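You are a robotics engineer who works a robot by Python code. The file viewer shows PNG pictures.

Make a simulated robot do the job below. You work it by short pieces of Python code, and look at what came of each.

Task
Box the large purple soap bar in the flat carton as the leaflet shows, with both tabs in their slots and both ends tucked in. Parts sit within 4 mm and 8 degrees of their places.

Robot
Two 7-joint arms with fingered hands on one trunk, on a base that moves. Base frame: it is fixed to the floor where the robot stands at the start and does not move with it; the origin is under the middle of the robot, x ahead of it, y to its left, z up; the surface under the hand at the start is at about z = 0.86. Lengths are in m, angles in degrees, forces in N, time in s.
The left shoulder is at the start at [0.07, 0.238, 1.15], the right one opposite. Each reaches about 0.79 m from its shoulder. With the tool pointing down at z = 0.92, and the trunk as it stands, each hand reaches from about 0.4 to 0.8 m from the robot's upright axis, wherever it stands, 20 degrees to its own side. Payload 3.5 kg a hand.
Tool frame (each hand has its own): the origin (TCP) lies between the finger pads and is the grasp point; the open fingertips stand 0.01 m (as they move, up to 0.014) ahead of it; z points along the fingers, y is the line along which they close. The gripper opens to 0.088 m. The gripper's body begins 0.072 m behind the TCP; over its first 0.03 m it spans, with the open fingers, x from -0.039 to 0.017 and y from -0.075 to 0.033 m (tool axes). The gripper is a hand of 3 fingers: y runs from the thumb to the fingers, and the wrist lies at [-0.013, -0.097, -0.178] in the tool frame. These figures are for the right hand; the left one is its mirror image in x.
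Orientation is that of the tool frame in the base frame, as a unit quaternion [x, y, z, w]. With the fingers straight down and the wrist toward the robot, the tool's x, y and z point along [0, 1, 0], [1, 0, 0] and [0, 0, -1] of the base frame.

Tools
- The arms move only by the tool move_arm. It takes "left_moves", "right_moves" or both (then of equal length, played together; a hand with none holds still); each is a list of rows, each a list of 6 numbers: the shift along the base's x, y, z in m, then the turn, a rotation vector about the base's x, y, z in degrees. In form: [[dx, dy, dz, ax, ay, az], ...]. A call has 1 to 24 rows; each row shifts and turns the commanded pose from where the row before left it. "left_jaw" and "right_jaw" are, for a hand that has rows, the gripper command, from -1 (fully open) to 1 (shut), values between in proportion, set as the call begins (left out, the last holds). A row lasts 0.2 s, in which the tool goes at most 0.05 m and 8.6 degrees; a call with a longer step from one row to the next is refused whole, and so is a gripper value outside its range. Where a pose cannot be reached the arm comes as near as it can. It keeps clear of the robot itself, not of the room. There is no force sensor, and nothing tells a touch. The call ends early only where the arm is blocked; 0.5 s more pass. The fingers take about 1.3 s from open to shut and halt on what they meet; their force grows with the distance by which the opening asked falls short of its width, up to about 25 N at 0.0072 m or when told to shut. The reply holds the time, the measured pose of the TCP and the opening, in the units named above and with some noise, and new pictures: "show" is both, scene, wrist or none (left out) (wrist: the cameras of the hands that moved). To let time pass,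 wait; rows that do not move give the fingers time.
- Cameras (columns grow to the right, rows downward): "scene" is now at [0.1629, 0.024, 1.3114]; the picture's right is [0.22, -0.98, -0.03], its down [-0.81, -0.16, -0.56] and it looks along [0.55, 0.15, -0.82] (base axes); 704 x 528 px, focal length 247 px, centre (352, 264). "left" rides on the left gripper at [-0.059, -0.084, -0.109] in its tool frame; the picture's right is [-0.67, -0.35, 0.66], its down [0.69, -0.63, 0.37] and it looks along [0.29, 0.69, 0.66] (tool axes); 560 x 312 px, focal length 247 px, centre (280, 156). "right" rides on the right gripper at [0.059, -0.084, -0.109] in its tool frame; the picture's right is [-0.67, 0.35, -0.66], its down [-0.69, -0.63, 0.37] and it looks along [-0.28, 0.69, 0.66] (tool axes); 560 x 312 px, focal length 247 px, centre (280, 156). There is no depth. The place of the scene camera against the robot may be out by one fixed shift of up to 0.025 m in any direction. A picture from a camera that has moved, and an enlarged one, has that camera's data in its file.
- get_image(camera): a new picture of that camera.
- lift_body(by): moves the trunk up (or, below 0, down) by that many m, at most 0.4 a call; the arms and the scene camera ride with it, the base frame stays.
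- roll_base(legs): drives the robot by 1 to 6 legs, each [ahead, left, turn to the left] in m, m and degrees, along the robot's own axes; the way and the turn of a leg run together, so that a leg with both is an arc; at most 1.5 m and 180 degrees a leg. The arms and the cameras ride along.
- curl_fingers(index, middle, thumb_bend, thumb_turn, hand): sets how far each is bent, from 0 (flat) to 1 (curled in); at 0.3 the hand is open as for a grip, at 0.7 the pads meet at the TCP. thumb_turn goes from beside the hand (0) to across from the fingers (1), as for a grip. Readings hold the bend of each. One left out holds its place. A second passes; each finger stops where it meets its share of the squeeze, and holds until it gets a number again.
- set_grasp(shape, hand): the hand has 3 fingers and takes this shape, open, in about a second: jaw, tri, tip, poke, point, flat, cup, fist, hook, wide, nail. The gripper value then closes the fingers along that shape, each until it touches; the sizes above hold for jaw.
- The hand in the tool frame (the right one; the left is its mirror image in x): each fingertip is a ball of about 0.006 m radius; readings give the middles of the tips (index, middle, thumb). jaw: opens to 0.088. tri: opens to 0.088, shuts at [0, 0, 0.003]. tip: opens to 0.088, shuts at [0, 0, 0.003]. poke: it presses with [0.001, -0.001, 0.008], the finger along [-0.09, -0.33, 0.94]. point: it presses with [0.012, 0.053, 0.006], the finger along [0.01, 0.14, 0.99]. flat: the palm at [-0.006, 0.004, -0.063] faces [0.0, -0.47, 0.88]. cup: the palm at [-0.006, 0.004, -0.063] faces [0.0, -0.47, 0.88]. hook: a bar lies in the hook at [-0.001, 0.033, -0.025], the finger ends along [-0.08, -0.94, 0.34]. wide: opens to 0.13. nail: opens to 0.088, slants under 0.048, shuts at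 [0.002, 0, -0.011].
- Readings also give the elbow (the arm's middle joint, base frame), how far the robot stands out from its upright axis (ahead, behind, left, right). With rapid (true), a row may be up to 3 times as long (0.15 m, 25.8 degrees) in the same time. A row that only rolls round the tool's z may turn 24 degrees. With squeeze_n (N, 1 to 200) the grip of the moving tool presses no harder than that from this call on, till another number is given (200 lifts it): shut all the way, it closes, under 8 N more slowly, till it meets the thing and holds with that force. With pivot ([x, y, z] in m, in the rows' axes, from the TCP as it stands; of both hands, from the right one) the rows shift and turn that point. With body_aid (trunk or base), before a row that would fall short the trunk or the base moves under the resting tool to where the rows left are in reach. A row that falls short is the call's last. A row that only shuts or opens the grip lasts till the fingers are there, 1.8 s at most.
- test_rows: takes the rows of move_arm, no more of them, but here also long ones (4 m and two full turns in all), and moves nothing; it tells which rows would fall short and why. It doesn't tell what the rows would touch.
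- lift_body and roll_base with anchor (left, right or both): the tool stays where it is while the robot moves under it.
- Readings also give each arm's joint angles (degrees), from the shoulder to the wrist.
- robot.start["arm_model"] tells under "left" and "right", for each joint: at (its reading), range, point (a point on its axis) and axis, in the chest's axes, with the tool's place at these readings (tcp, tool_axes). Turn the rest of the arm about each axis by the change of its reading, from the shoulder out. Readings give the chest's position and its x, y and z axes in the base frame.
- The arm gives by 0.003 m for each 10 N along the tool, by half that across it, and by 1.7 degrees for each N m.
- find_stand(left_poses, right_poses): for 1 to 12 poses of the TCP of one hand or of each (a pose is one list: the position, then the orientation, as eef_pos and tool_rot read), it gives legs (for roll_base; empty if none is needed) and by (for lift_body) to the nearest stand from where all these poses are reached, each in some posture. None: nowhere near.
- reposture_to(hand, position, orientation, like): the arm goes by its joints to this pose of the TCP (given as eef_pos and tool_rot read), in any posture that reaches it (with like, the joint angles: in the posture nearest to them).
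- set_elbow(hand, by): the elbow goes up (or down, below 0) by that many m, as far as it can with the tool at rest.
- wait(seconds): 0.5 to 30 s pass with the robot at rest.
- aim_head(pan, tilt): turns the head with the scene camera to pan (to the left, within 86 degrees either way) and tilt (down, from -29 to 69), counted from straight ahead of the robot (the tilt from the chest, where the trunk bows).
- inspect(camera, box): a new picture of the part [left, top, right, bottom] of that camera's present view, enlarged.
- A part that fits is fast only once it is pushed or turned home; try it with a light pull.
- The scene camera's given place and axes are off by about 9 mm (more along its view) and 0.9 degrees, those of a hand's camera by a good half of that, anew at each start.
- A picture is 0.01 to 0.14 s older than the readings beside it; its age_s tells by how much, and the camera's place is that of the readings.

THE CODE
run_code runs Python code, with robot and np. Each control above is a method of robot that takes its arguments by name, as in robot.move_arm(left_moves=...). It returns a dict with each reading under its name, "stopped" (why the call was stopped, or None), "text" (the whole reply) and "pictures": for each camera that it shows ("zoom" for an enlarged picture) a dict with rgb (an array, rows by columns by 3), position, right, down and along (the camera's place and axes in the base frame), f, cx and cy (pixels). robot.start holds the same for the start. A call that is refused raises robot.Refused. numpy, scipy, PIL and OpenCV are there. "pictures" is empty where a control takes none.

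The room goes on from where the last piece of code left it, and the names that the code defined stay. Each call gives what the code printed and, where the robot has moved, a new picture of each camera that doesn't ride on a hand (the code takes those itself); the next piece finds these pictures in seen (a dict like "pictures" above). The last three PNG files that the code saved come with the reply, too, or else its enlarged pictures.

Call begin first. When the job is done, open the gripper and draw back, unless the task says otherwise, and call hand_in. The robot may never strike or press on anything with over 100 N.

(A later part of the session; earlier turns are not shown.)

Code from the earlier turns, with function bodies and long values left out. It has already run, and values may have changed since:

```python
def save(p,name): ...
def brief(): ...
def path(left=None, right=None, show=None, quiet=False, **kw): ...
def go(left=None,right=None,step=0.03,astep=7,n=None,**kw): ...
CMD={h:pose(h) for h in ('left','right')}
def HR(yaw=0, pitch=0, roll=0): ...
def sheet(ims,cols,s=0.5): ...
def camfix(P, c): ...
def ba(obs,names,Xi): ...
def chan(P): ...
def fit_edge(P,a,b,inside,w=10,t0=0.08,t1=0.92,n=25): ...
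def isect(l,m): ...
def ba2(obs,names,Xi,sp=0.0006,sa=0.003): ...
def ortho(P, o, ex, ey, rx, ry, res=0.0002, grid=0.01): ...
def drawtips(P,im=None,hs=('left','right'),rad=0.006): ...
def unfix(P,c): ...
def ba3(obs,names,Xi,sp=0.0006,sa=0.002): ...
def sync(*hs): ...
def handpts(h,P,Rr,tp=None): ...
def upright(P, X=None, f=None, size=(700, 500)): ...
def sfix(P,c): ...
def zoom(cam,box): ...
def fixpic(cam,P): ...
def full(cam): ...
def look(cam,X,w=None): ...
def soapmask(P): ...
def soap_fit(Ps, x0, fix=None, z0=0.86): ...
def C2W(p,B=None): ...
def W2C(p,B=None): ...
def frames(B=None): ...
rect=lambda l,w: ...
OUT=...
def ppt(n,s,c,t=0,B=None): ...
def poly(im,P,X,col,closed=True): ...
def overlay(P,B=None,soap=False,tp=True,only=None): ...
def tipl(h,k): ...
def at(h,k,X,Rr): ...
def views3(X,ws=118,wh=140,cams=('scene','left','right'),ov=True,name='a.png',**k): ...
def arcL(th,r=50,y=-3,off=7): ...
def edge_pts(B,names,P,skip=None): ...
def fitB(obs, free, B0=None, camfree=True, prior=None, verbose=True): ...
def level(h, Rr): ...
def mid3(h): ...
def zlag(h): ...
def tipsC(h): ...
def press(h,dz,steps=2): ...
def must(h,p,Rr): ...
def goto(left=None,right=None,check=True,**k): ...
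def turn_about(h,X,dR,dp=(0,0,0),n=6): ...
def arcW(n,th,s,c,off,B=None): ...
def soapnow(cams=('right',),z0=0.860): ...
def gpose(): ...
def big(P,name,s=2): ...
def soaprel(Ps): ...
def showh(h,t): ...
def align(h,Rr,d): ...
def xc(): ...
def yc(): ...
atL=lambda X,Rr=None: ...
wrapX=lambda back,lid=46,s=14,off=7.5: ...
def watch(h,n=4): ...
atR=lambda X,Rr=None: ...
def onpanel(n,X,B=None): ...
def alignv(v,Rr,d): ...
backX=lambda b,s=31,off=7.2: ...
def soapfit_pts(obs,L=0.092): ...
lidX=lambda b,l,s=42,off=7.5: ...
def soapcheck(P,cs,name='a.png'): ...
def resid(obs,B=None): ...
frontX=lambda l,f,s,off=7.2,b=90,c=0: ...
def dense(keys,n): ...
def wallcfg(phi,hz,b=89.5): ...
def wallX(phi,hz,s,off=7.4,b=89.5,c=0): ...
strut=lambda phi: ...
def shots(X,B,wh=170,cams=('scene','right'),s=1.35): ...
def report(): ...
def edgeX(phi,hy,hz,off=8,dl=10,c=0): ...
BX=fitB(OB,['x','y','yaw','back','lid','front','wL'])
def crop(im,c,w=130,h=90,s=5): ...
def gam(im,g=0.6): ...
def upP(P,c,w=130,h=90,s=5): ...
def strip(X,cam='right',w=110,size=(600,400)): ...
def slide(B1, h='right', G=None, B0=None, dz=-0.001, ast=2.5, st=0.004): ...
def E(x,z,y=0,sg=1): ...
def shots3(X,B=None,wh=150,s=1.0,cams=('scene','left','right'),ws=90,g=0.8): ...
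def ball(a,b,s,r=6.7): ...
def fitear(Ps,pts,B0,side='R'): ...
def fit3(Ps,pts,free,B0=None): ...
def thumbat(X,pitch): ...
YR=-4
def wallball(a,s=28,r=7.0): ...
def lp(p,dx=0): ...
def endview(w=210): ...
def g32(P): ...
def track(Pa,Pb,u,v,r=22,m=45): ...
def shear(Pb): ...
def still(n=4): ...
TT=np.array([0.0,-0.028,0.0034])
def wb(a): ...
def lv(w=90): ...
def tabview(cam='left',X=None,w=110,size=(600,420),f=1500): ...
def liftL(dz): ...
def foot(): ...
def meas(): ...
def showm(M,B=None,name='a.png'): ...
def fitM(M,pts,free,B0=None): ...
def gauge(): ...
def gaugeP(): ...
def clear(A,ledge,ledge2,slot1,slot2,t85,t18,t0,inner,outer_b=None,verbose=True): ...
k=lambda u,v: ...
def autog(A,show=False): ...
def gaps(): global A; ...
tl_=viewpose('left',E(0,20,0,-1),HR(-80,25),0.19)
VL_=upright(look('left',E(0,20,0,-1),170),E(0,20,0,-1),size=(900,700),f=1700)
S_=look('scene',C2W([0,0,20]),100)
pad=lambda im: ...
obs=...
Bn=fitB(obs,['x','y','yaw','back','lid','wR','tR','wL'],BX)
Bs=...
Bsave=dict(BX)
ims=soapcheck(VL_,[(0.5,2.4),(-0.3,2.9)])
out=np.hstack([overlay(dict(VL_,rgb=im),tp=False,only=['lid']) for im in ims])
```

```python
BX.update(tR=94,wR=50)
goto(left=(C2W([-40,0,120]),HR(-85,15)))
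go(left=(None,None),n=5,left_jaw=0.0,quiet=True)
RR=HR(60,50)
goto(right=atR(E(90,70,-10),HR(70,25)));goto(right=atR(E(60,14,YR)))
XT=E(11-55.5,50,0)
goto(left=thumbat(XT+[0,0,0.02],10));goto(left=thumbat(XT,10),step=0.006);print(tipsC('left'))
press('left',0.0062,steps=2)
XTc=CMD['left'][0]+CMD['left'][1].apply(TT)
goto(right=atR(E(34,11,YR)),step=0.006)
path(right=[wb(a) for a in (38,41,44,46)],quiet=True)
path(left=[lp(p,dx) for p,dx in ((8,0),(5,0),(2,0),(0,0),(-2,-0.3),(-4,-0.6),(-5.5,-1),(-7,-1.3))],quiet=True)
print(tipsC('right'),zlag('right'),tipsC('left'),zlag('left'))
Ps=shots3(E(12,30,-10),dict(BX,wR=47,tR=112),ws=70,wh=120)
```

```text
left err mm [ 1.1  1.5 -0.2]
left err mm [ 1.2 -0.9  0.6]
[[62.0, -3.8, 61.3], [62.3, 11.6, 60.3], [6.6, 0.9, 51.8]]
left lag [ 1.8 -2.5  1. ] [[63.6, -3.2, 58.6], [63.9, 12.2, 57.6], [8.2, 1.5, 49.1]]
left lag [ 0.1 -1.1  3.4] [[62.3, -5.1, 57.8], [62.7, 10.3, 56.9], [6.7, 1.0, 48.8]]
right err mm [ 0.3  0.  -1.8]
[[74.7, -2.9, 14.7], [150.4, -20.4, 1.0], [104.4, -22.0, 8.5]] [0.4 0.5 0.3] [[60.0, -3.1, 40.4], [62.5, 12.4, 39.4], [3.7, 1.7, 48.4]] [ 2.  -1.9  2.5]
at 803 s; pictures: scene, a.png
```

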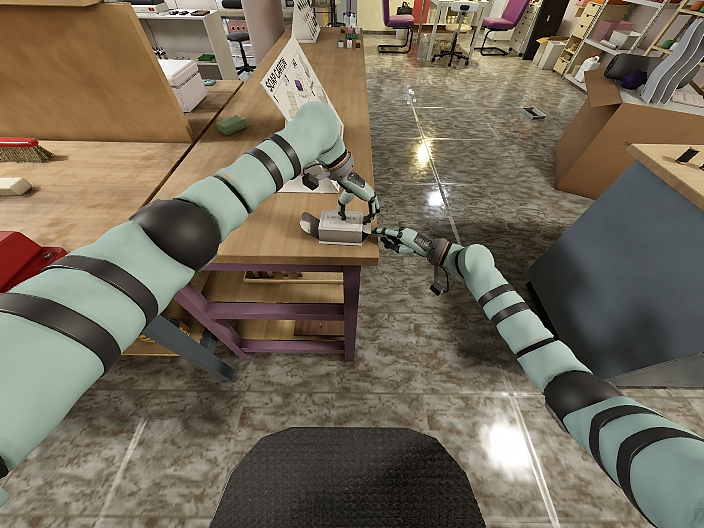

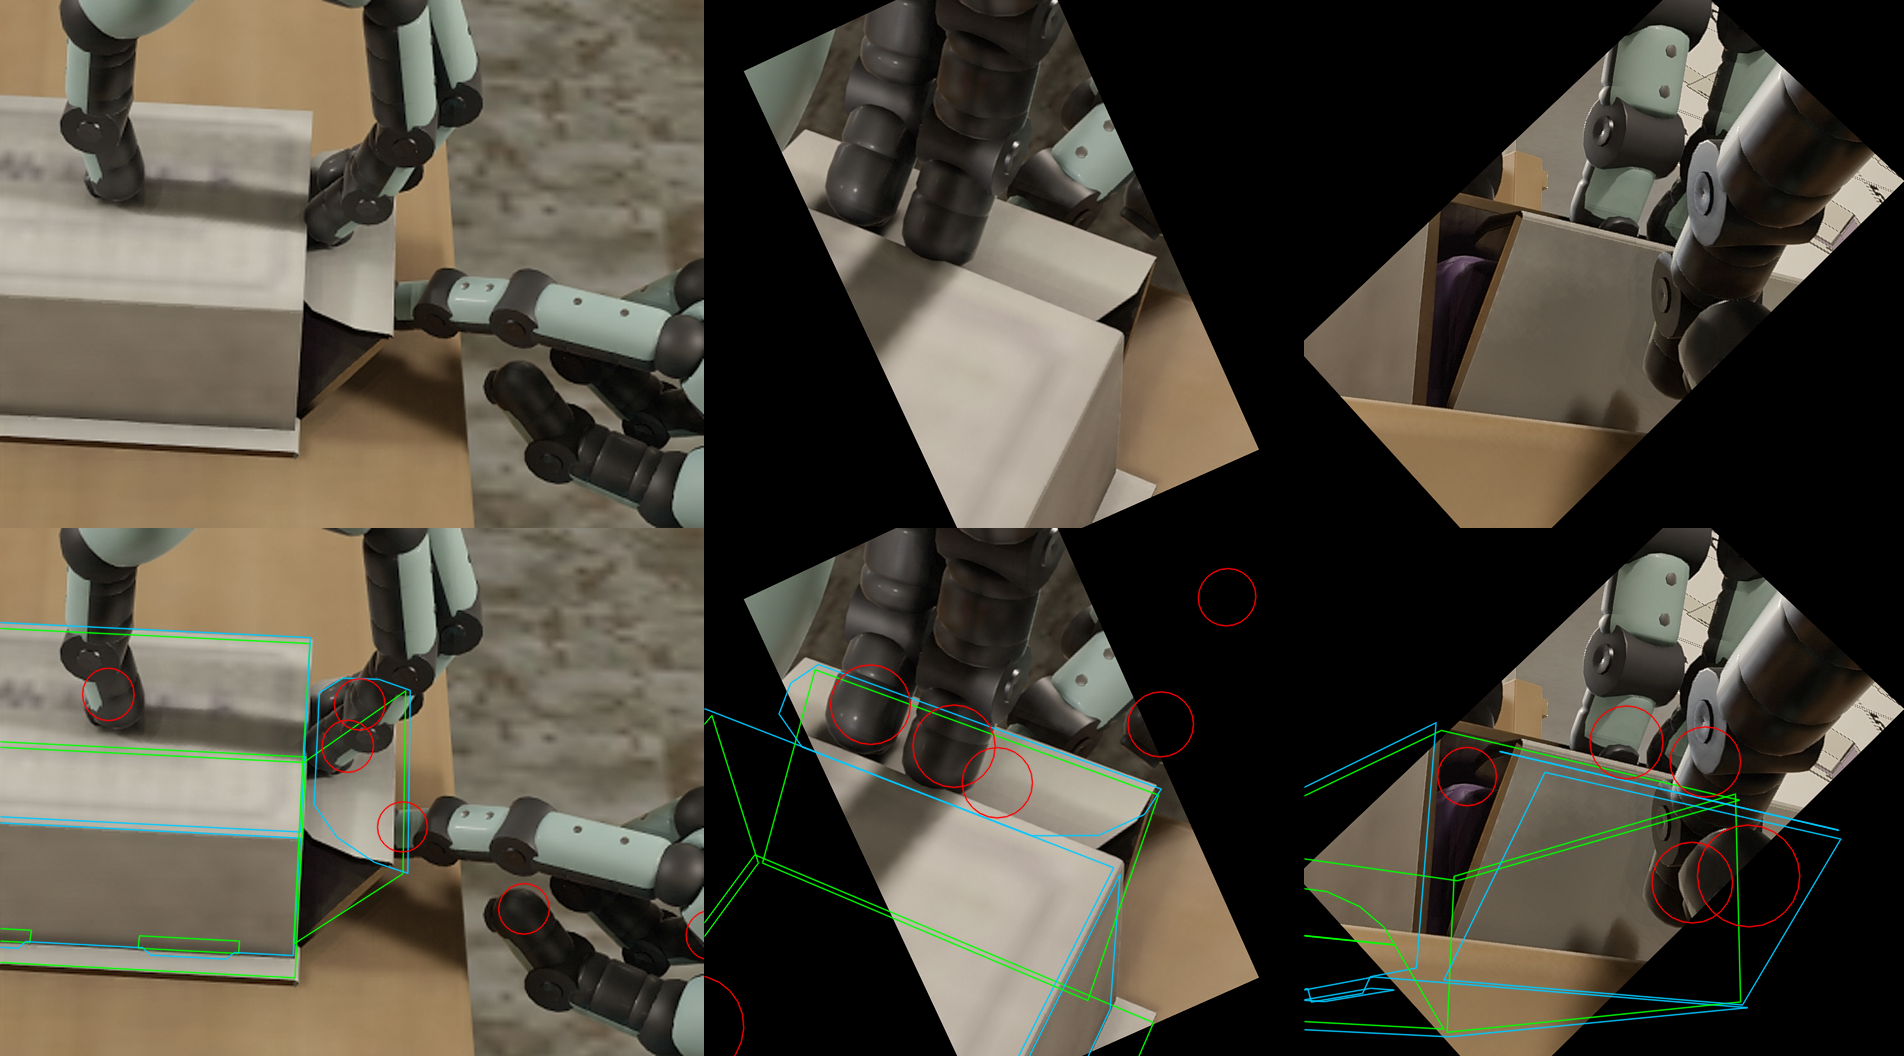

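```python
path(right=[wb(a) for a in (50,54,57,60,62,64,65)],left=[lp(p,-1.0) for p in (-7,-7,-6.8,-6.5,-6.2,-5.8,-5.3)],quiet=True)
print(tipsC('right'),zlag('right'),tipsC('left'),zlag('left'))
Ps=shots3(E(12,30,-10),dict(BX,wR=60,tR=108),ws=70,wh=120)
```

```text
[[70.9, -2.0, 21.0], [144.6, -20.1, 9.2], [98.6, -21.7, 16.6]] [0.6 0.5 1.1] [[60.8, -4.0, 41.8], [62.8, 11.9, 41.4], [6.4, 1.8, 47.8]] [ 1.1 -2.3  2.5]
at 804 s; pictures: scene, a.png
```

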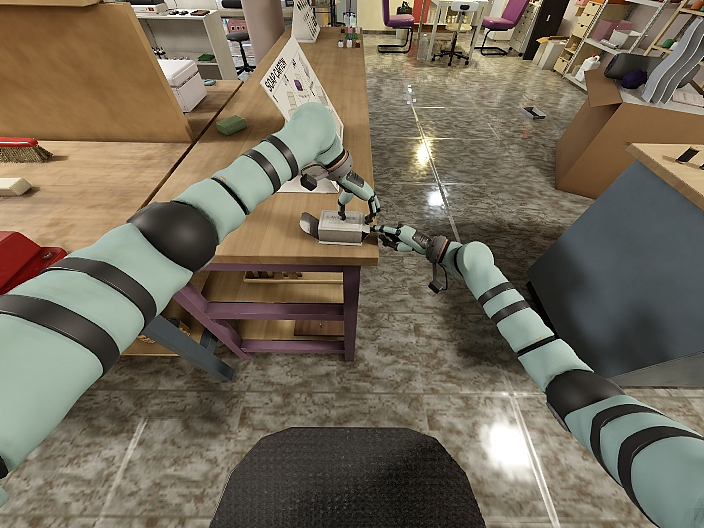

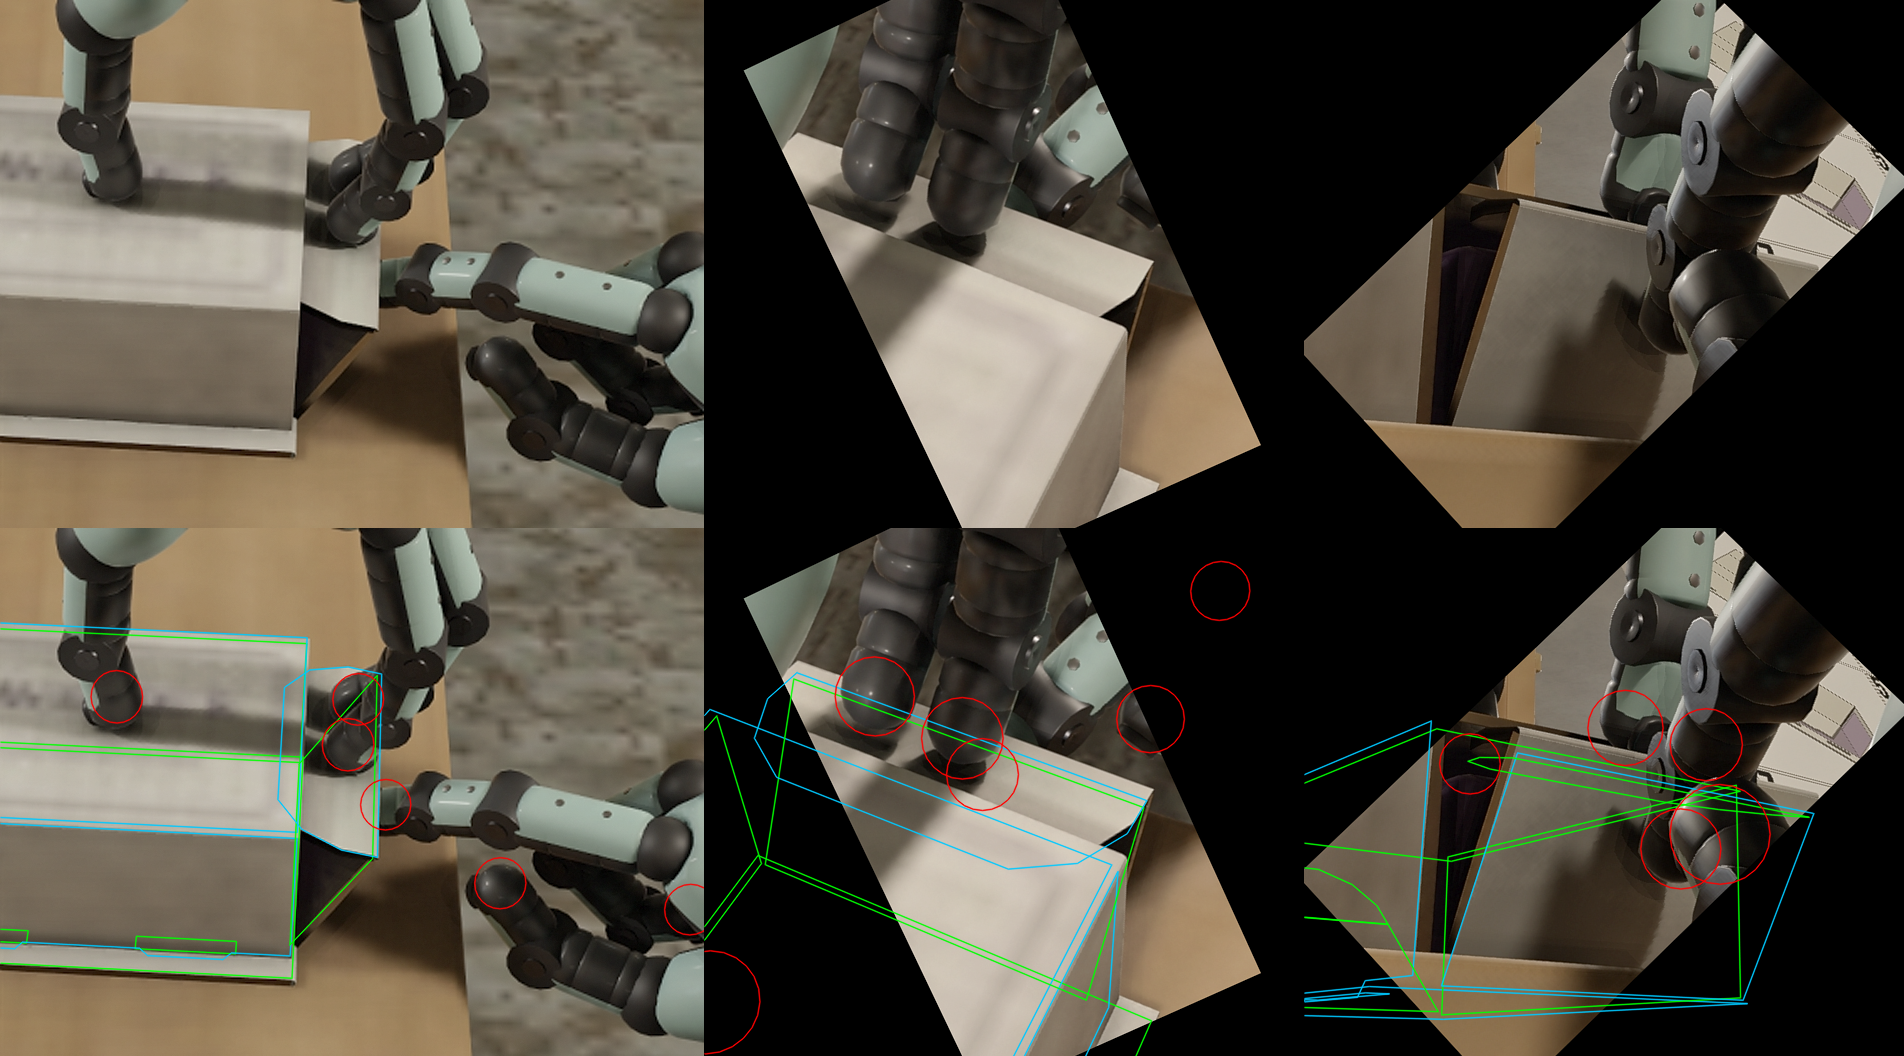

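```python
path(left=[lp(p,-1.0) for p in (-4,-2,0,2,4,6)],quiet=True)
def wb2(a): return atR(E(*wallball(a,27.5,8.0)+np.array([0.3,0]),YR))
path(right=[wb2(a) for a in (67,69,72,75,78,81,83)],quiet=True)
print(tipsC('right'),zlag('right'),tipsC('left'),zlag('left'))
Ps=shots3(E(5,30,-15),dict(BX,wR=80,tR=96),ws=70,wh=120)
```

```text
[[64.1, -4.6, 25.2], [138.9, -21.8, 13.4], [92.9, -23.4, 20.9]] [-1.1 -1.6 -0.8] [[59.7, -3.4, 52.7], [61.6, 12.6, 52.8], [5.4, 2.6, 47.7]] [ 1.7 -1.3  2.9]
at 808 s; pictures: scene, a.png
```

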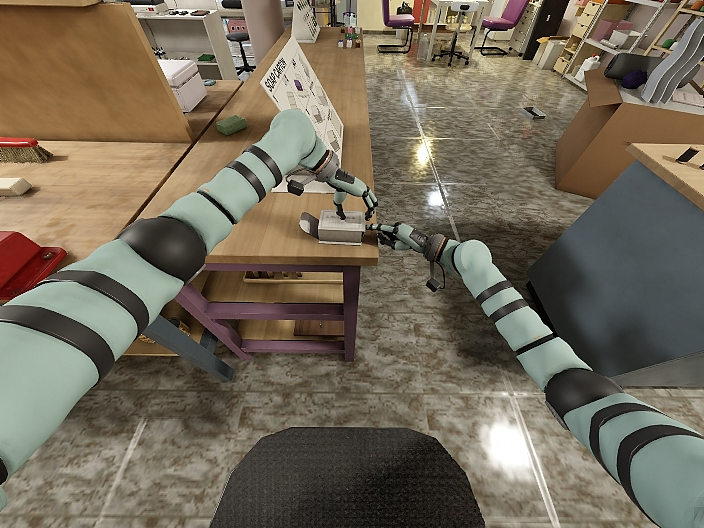

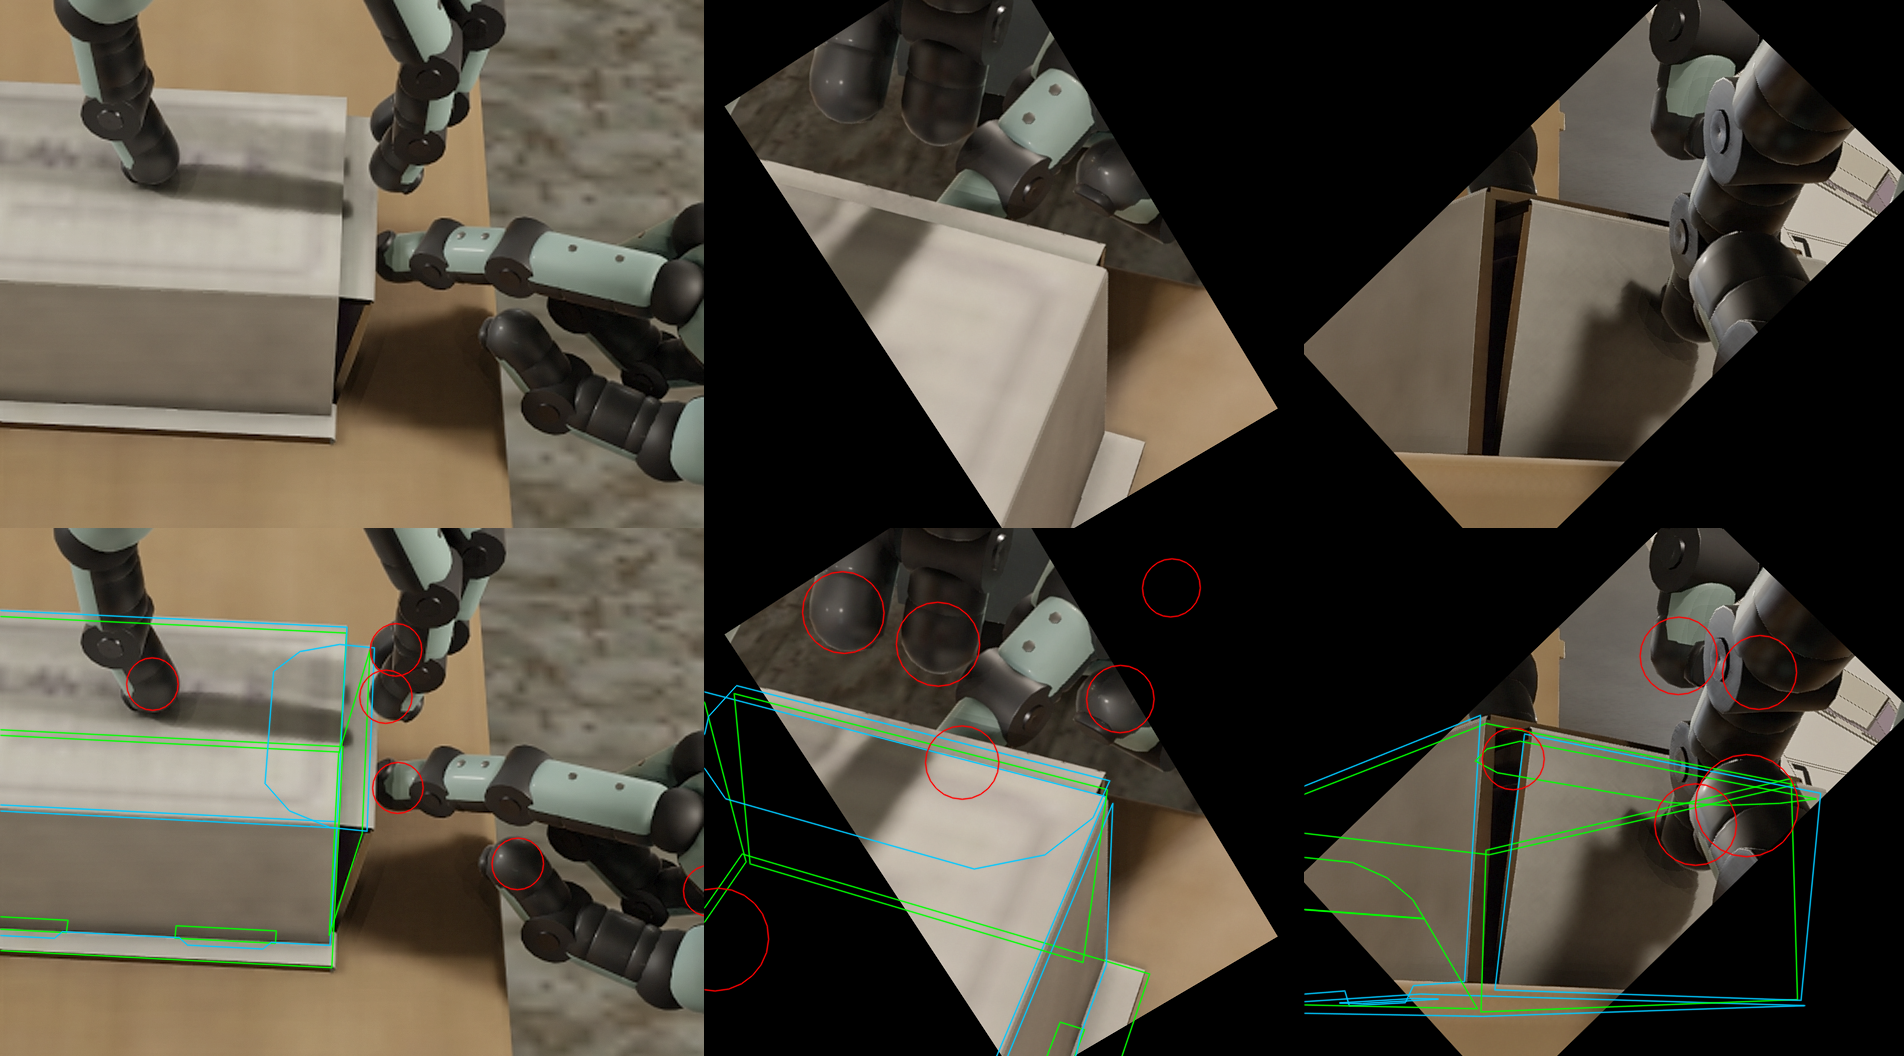

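```python
path(right=[wb2(a) for a in (87,91,94,96)],quiet=True)
print(tipsC('right'),zlag('right'),tipsC('left'),zlag('left'))
Ps=shots3(E(0,30,-15),dict(BX,wR=90,tR=90),ws=70,wh=120)
```

```text
[[53.7, -2.8, 30.4], [129.9, -21.1, 15.5], [83.9, -22.6, 23.1]] [-0.2  1.2 -0.5] [[60.3, -1.8, 53.7], [62.3, 14.2, 53.8], [7.6, 4.6, 48.3]] [ 3.2 -2.   3.9]
at 809 s; pictures: scene, a.png
```

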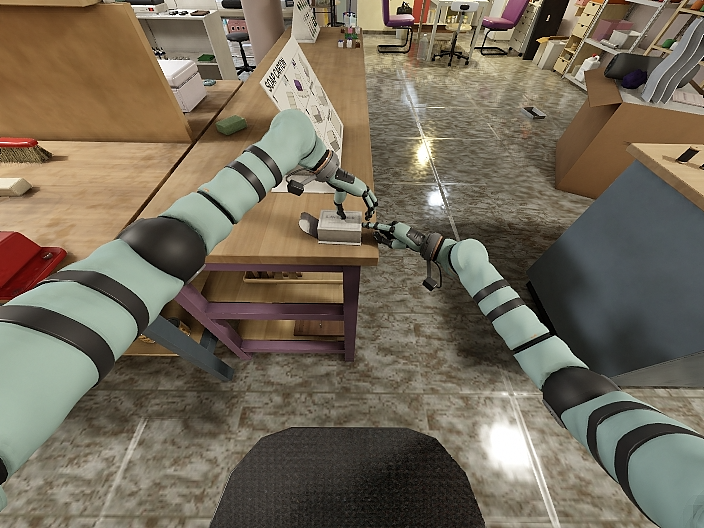

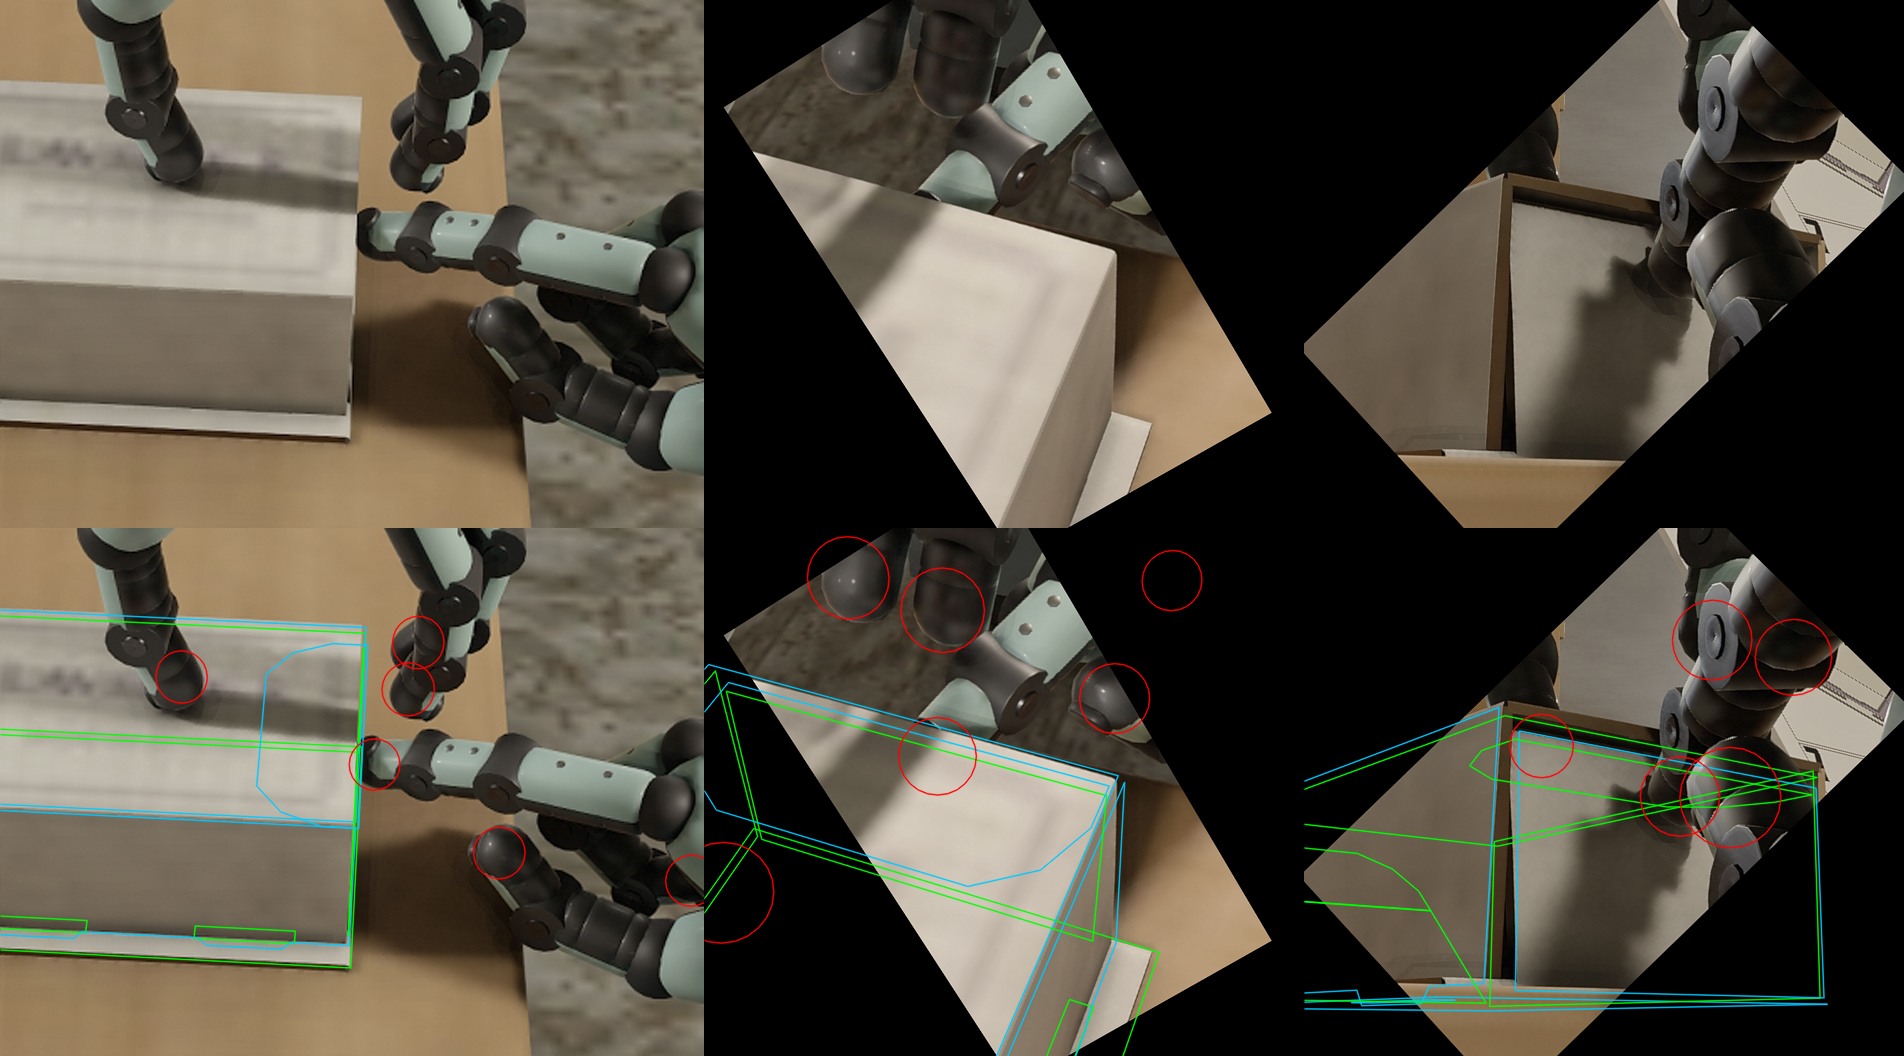

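```python
print(BX); print(brief() )
```

```text
{'x': np.float64(0.023586068984302513), 'y': np.float64(-0.13966415357718873), 'yaw': np.float64(-92.59722637383628), 'back': np.float64(89.42323875905205), 'lid': np.float64(90.7431167144033), 'front': 87.5, 'wR': 50, 'tR': 94, 'wL': np.float64(41.64866902848986), 'tL': np.float64(-0.6953571357479466)}
left [ 0.0253 -0.1744  0.9142] z [ 0.  -0.1 -1. ] y [-0.04 -0.99  0.1 ] w 0.0435 q [74, 18, -35, 50, 113, -93, -34]
right [ 0.0104 -0.2295  0.8487] z [ 0.38  0.66 -0.64] y [0.32 0.56 0.77] w 0.0001 q [33, 24, -20, 77, 124, -44, -70]
t 809.3 stopped None
None
at 809 s; pictures: none, as the robot has not moved
```

```python
print(tipsC('right'), tipsC('left'))
print(wb2(96), E(0,20,0), xc(), yc())
BX['wR']=90;BX['tR']=90
Ps=shots3(E(0,20,0),BX)
```

```text
[[53.7, -2.8, 30.4], [129.9, -21.1, 15.5], [83.9, -22.6, 23.1]] [[60.3, -1.8, 53.7], [62.3, 14.2, 53.8], [7.6, 4.6, 48.3]]
(array([ 0.0106, -0.2307,  0.8492]), Rotation.from_matrix(array([[-0.866 ,  0.3214,  0.383 ],
                            [ 0.5   ,  0.5567,  0.6634],
                            [ 0.    ,  0.766 , -0.6428]]))) [ 0.0213 -0.1903  0.8802] [-0.0453 -0.999   0.    ] [ 0.999  -0.0453  0.    ]
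at 809 s; pictures: a.png
```

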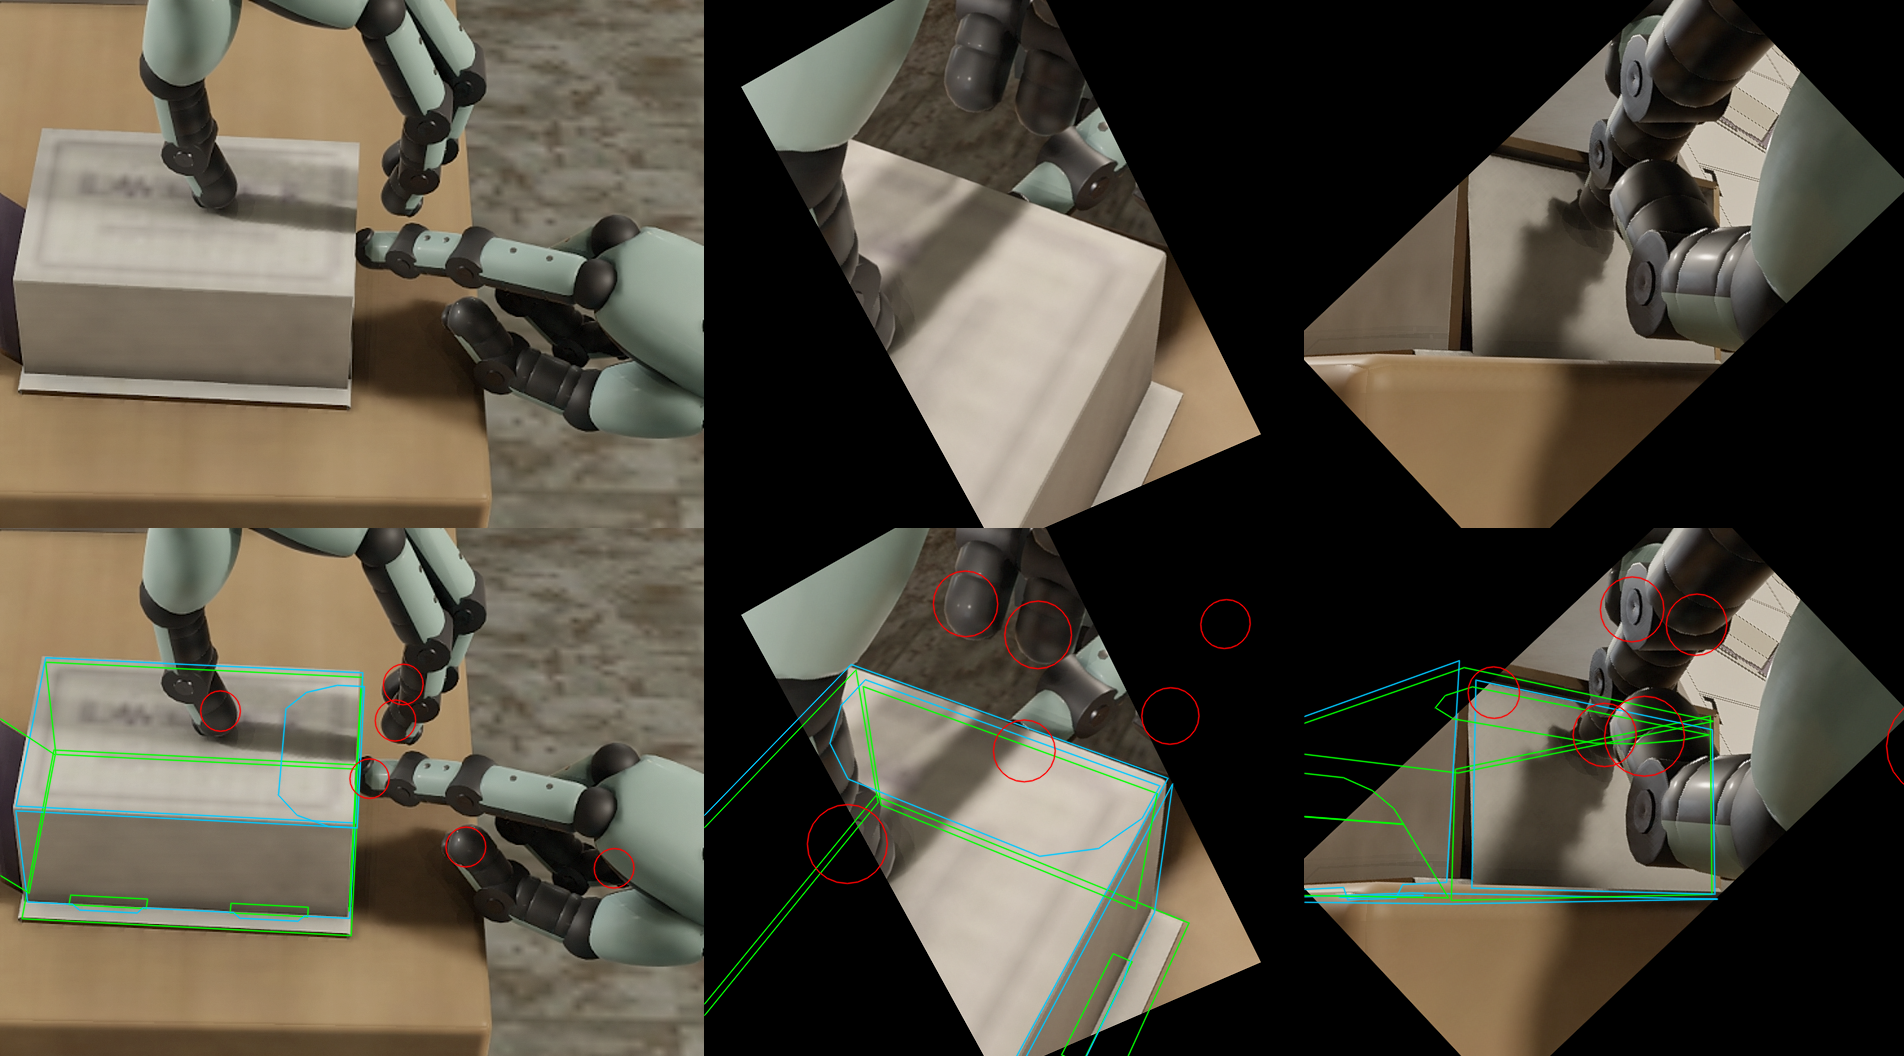

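```python
p,Rr=CMD['right']
path(right=[(p+xc()*d/1000,Rr) for d in (1,2,3,4.5,6,8,10,13,16,20,25)])
robot.wait(seconds=2)
Ps=shots3(E(0,20,0),BX)
print(tipsC('right'), tipsC('left'))
```

```text
[[80.5, -2.7, 29.9], [155.5, -20.4, 16.9], [109.5, -21.9, 24.2]] [[60.0, -1.8, 53.5], [62.1, 14.2, 53.6], [7.6, 3.2, 48.0]]
at 814 s; pictures: scene, a.png
```

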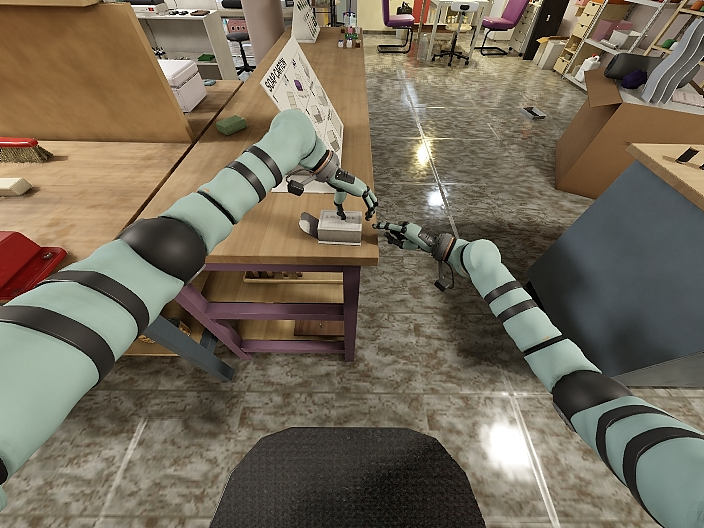

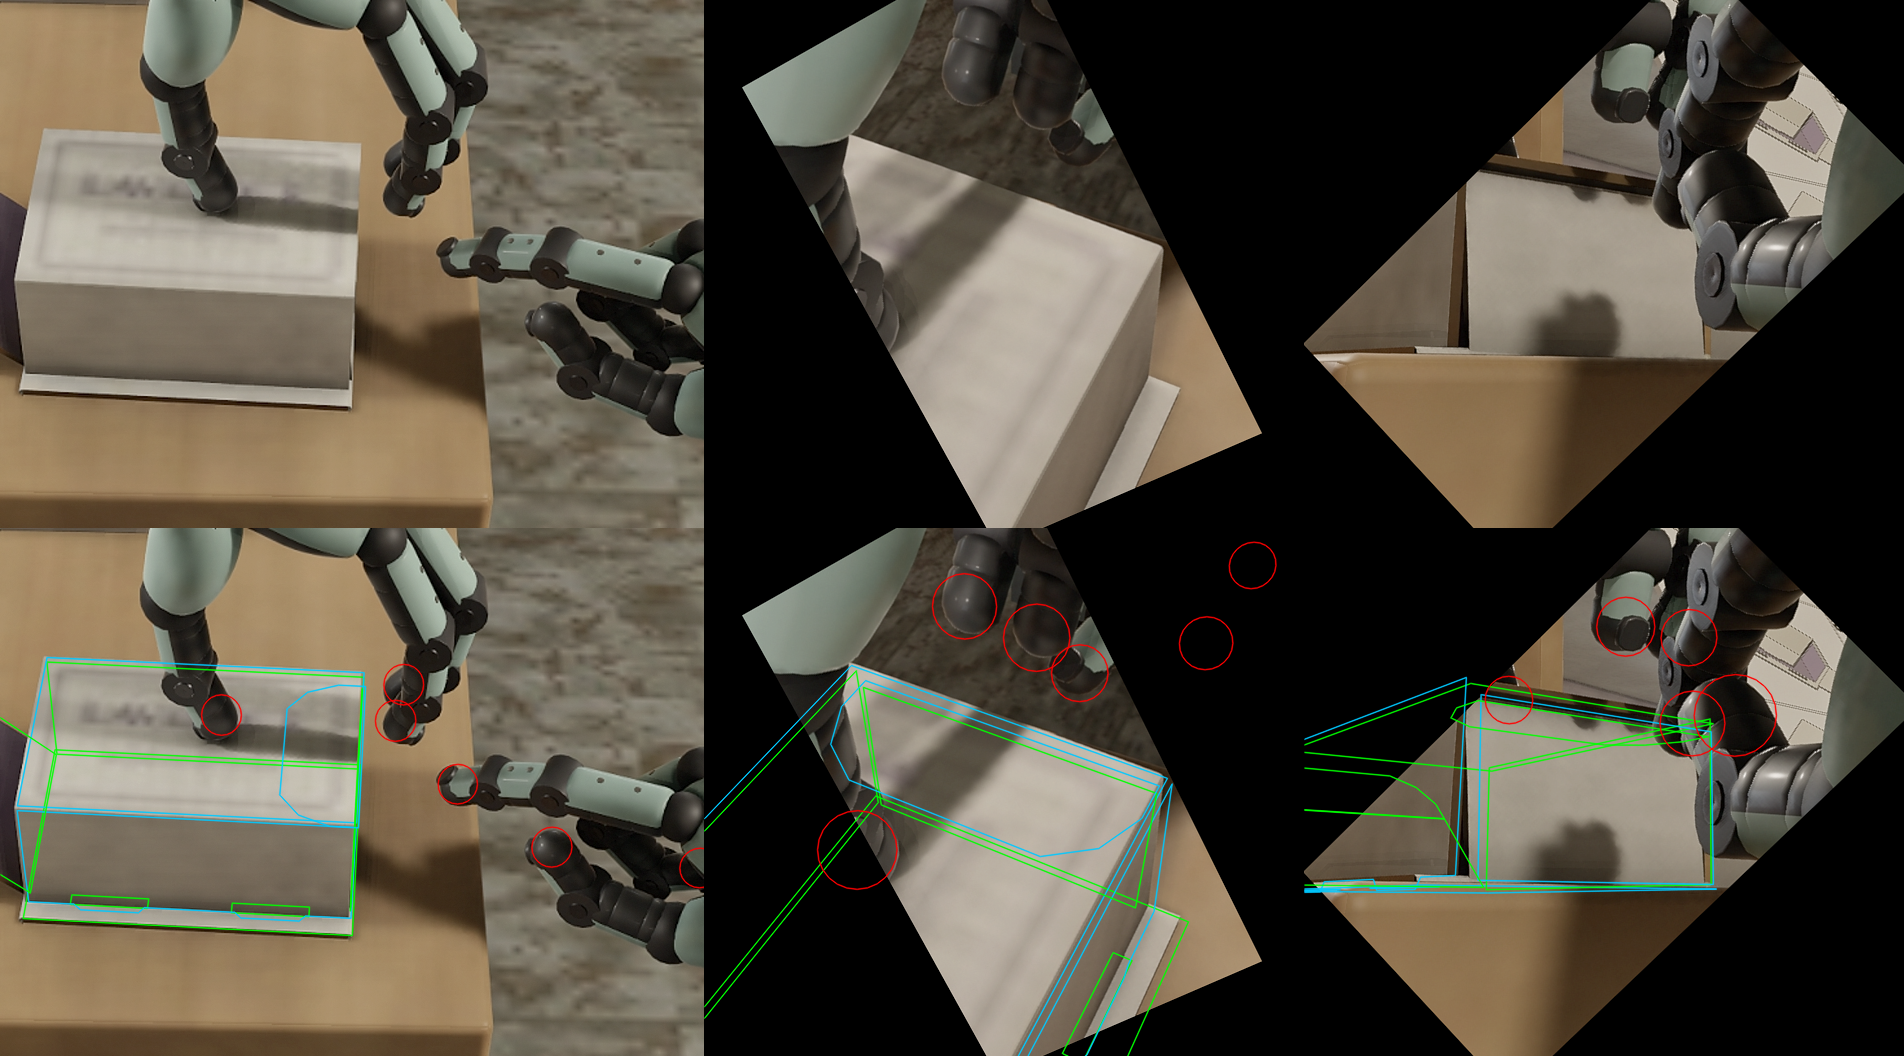

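```python
p,Rl=CMD['left']
path(left=[(p+np.array([0,0,d/1000]),Rl) for d in (1,2,3,4,5,6,8,10,13,17,22,28,35,45)])
robot.wait(seconds=2)
Ps=shots3(E(0,20,0),BX)
print(tipsC('right'), tipsC('left'))
```

```text
left err mm [ 1.6 -0.5  1.4] deg 0.3
[[80.2, -2.6, 29.8], [155.3, -20.3, 16.8], [109.2, -21.8, 24.1]] [[58.8, -3.5, 96.4], [60.8, 12.5, 96.5], [4.0, 0.9, 91.5]]
at 819 s; pictures: scene, a.png
```

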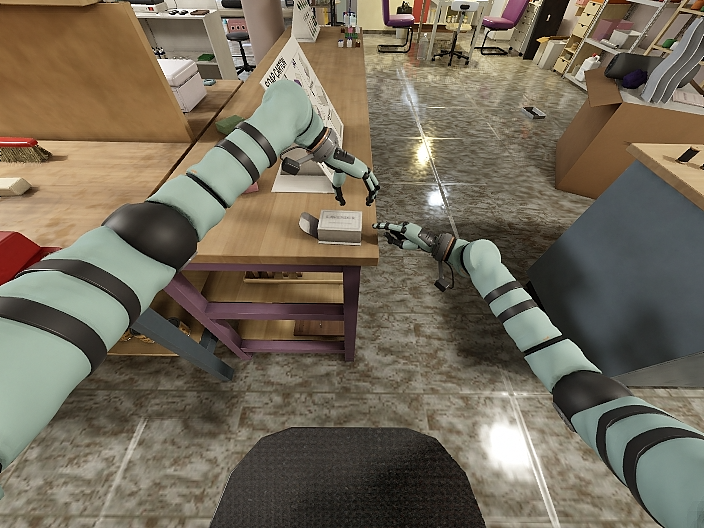

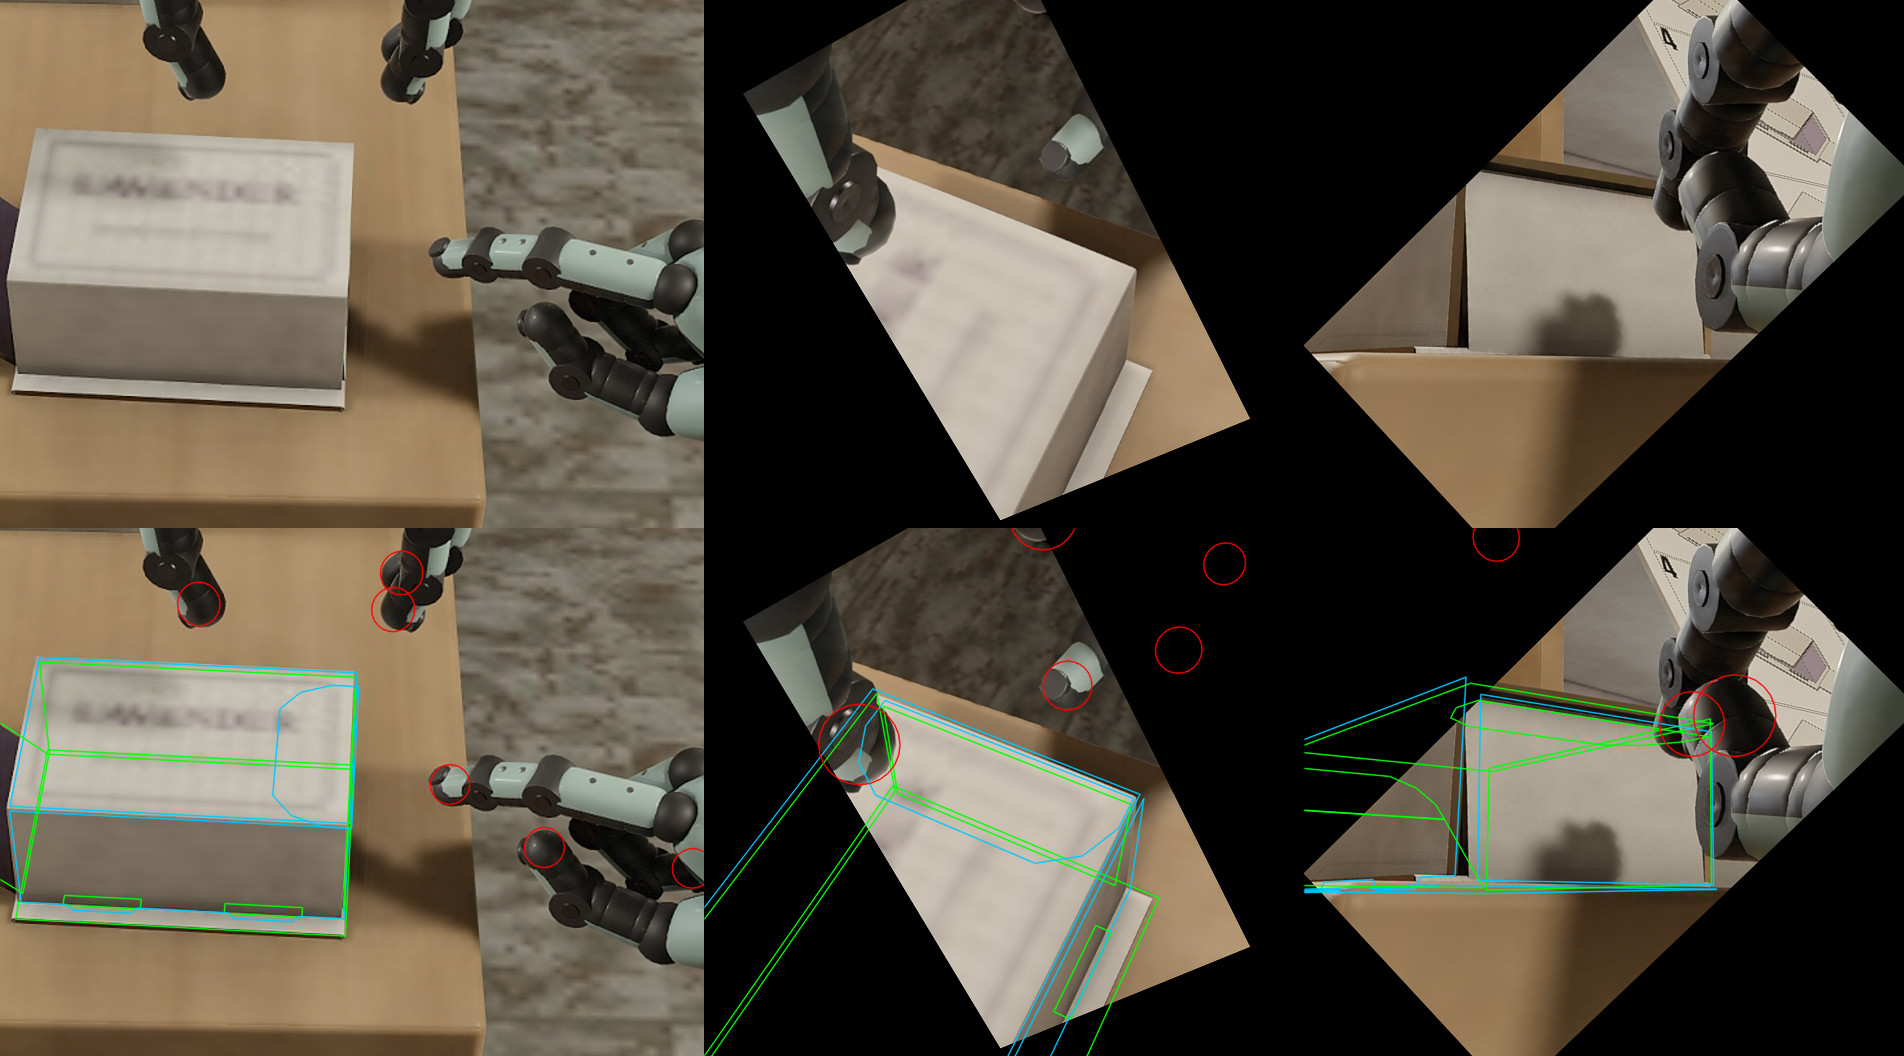

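```python
print({k:v for k,v in OUT.items() if k in('wR','tR','front','back','lid','base')})
p,Rr=CMD['right']
go(right=(p+xc()*0.03+np.array([0,0,0.02]),Rr))
P=upright(look('right',E(0,20,0),150),E(0,20,0),size=(900,800))
save(np.hstack([gam(P['rgb'],0.7),overlay(dict(P,rgb=gam(P['rgb'],0.7)),BX,tp=False)]),'a.png')
print(W2C(P['position']))
```

```text
{'base': [[(-42, -50.7), (33, -50.7), (33, 50.7), (-42, 50.7)], [(-35.2, 13), (-31.2, 13), (-31.2, 37), (-35.2, 37)], [(-35.2, -13), (-31.2, -13), (-31.2, -37), (-35.2, -37)]], 'back': [[(0, -50), (39, -50), (39, 50), (0, 50)]], 'lid': [[(0, -50), (65.7, -50), (65.7, 50), (0, 50)]], 'front': [[(0, -50), (38, -50), (38, -36), (40.4, -34), (40.4, -16), (38, -14), (38, 14), (40.4, 16), (40.4, 34), (38, 36), (38, 50), (0, 50)]], 'wR': [[(0, -31), (35.5, -31), (35.5, 31), (0, 31)]], 'tR': [[(0, -31), (8.5, -31), (18, -27), (24, -19), (24, 19), (18, 27), (8.5, 31), (0, 31)]]}
right err mm [0.6 1.9 1.2] deg 0.3
[ 232.7892 -120.3452   17.3822]
at 820 s; pictures: scene, a.png
```

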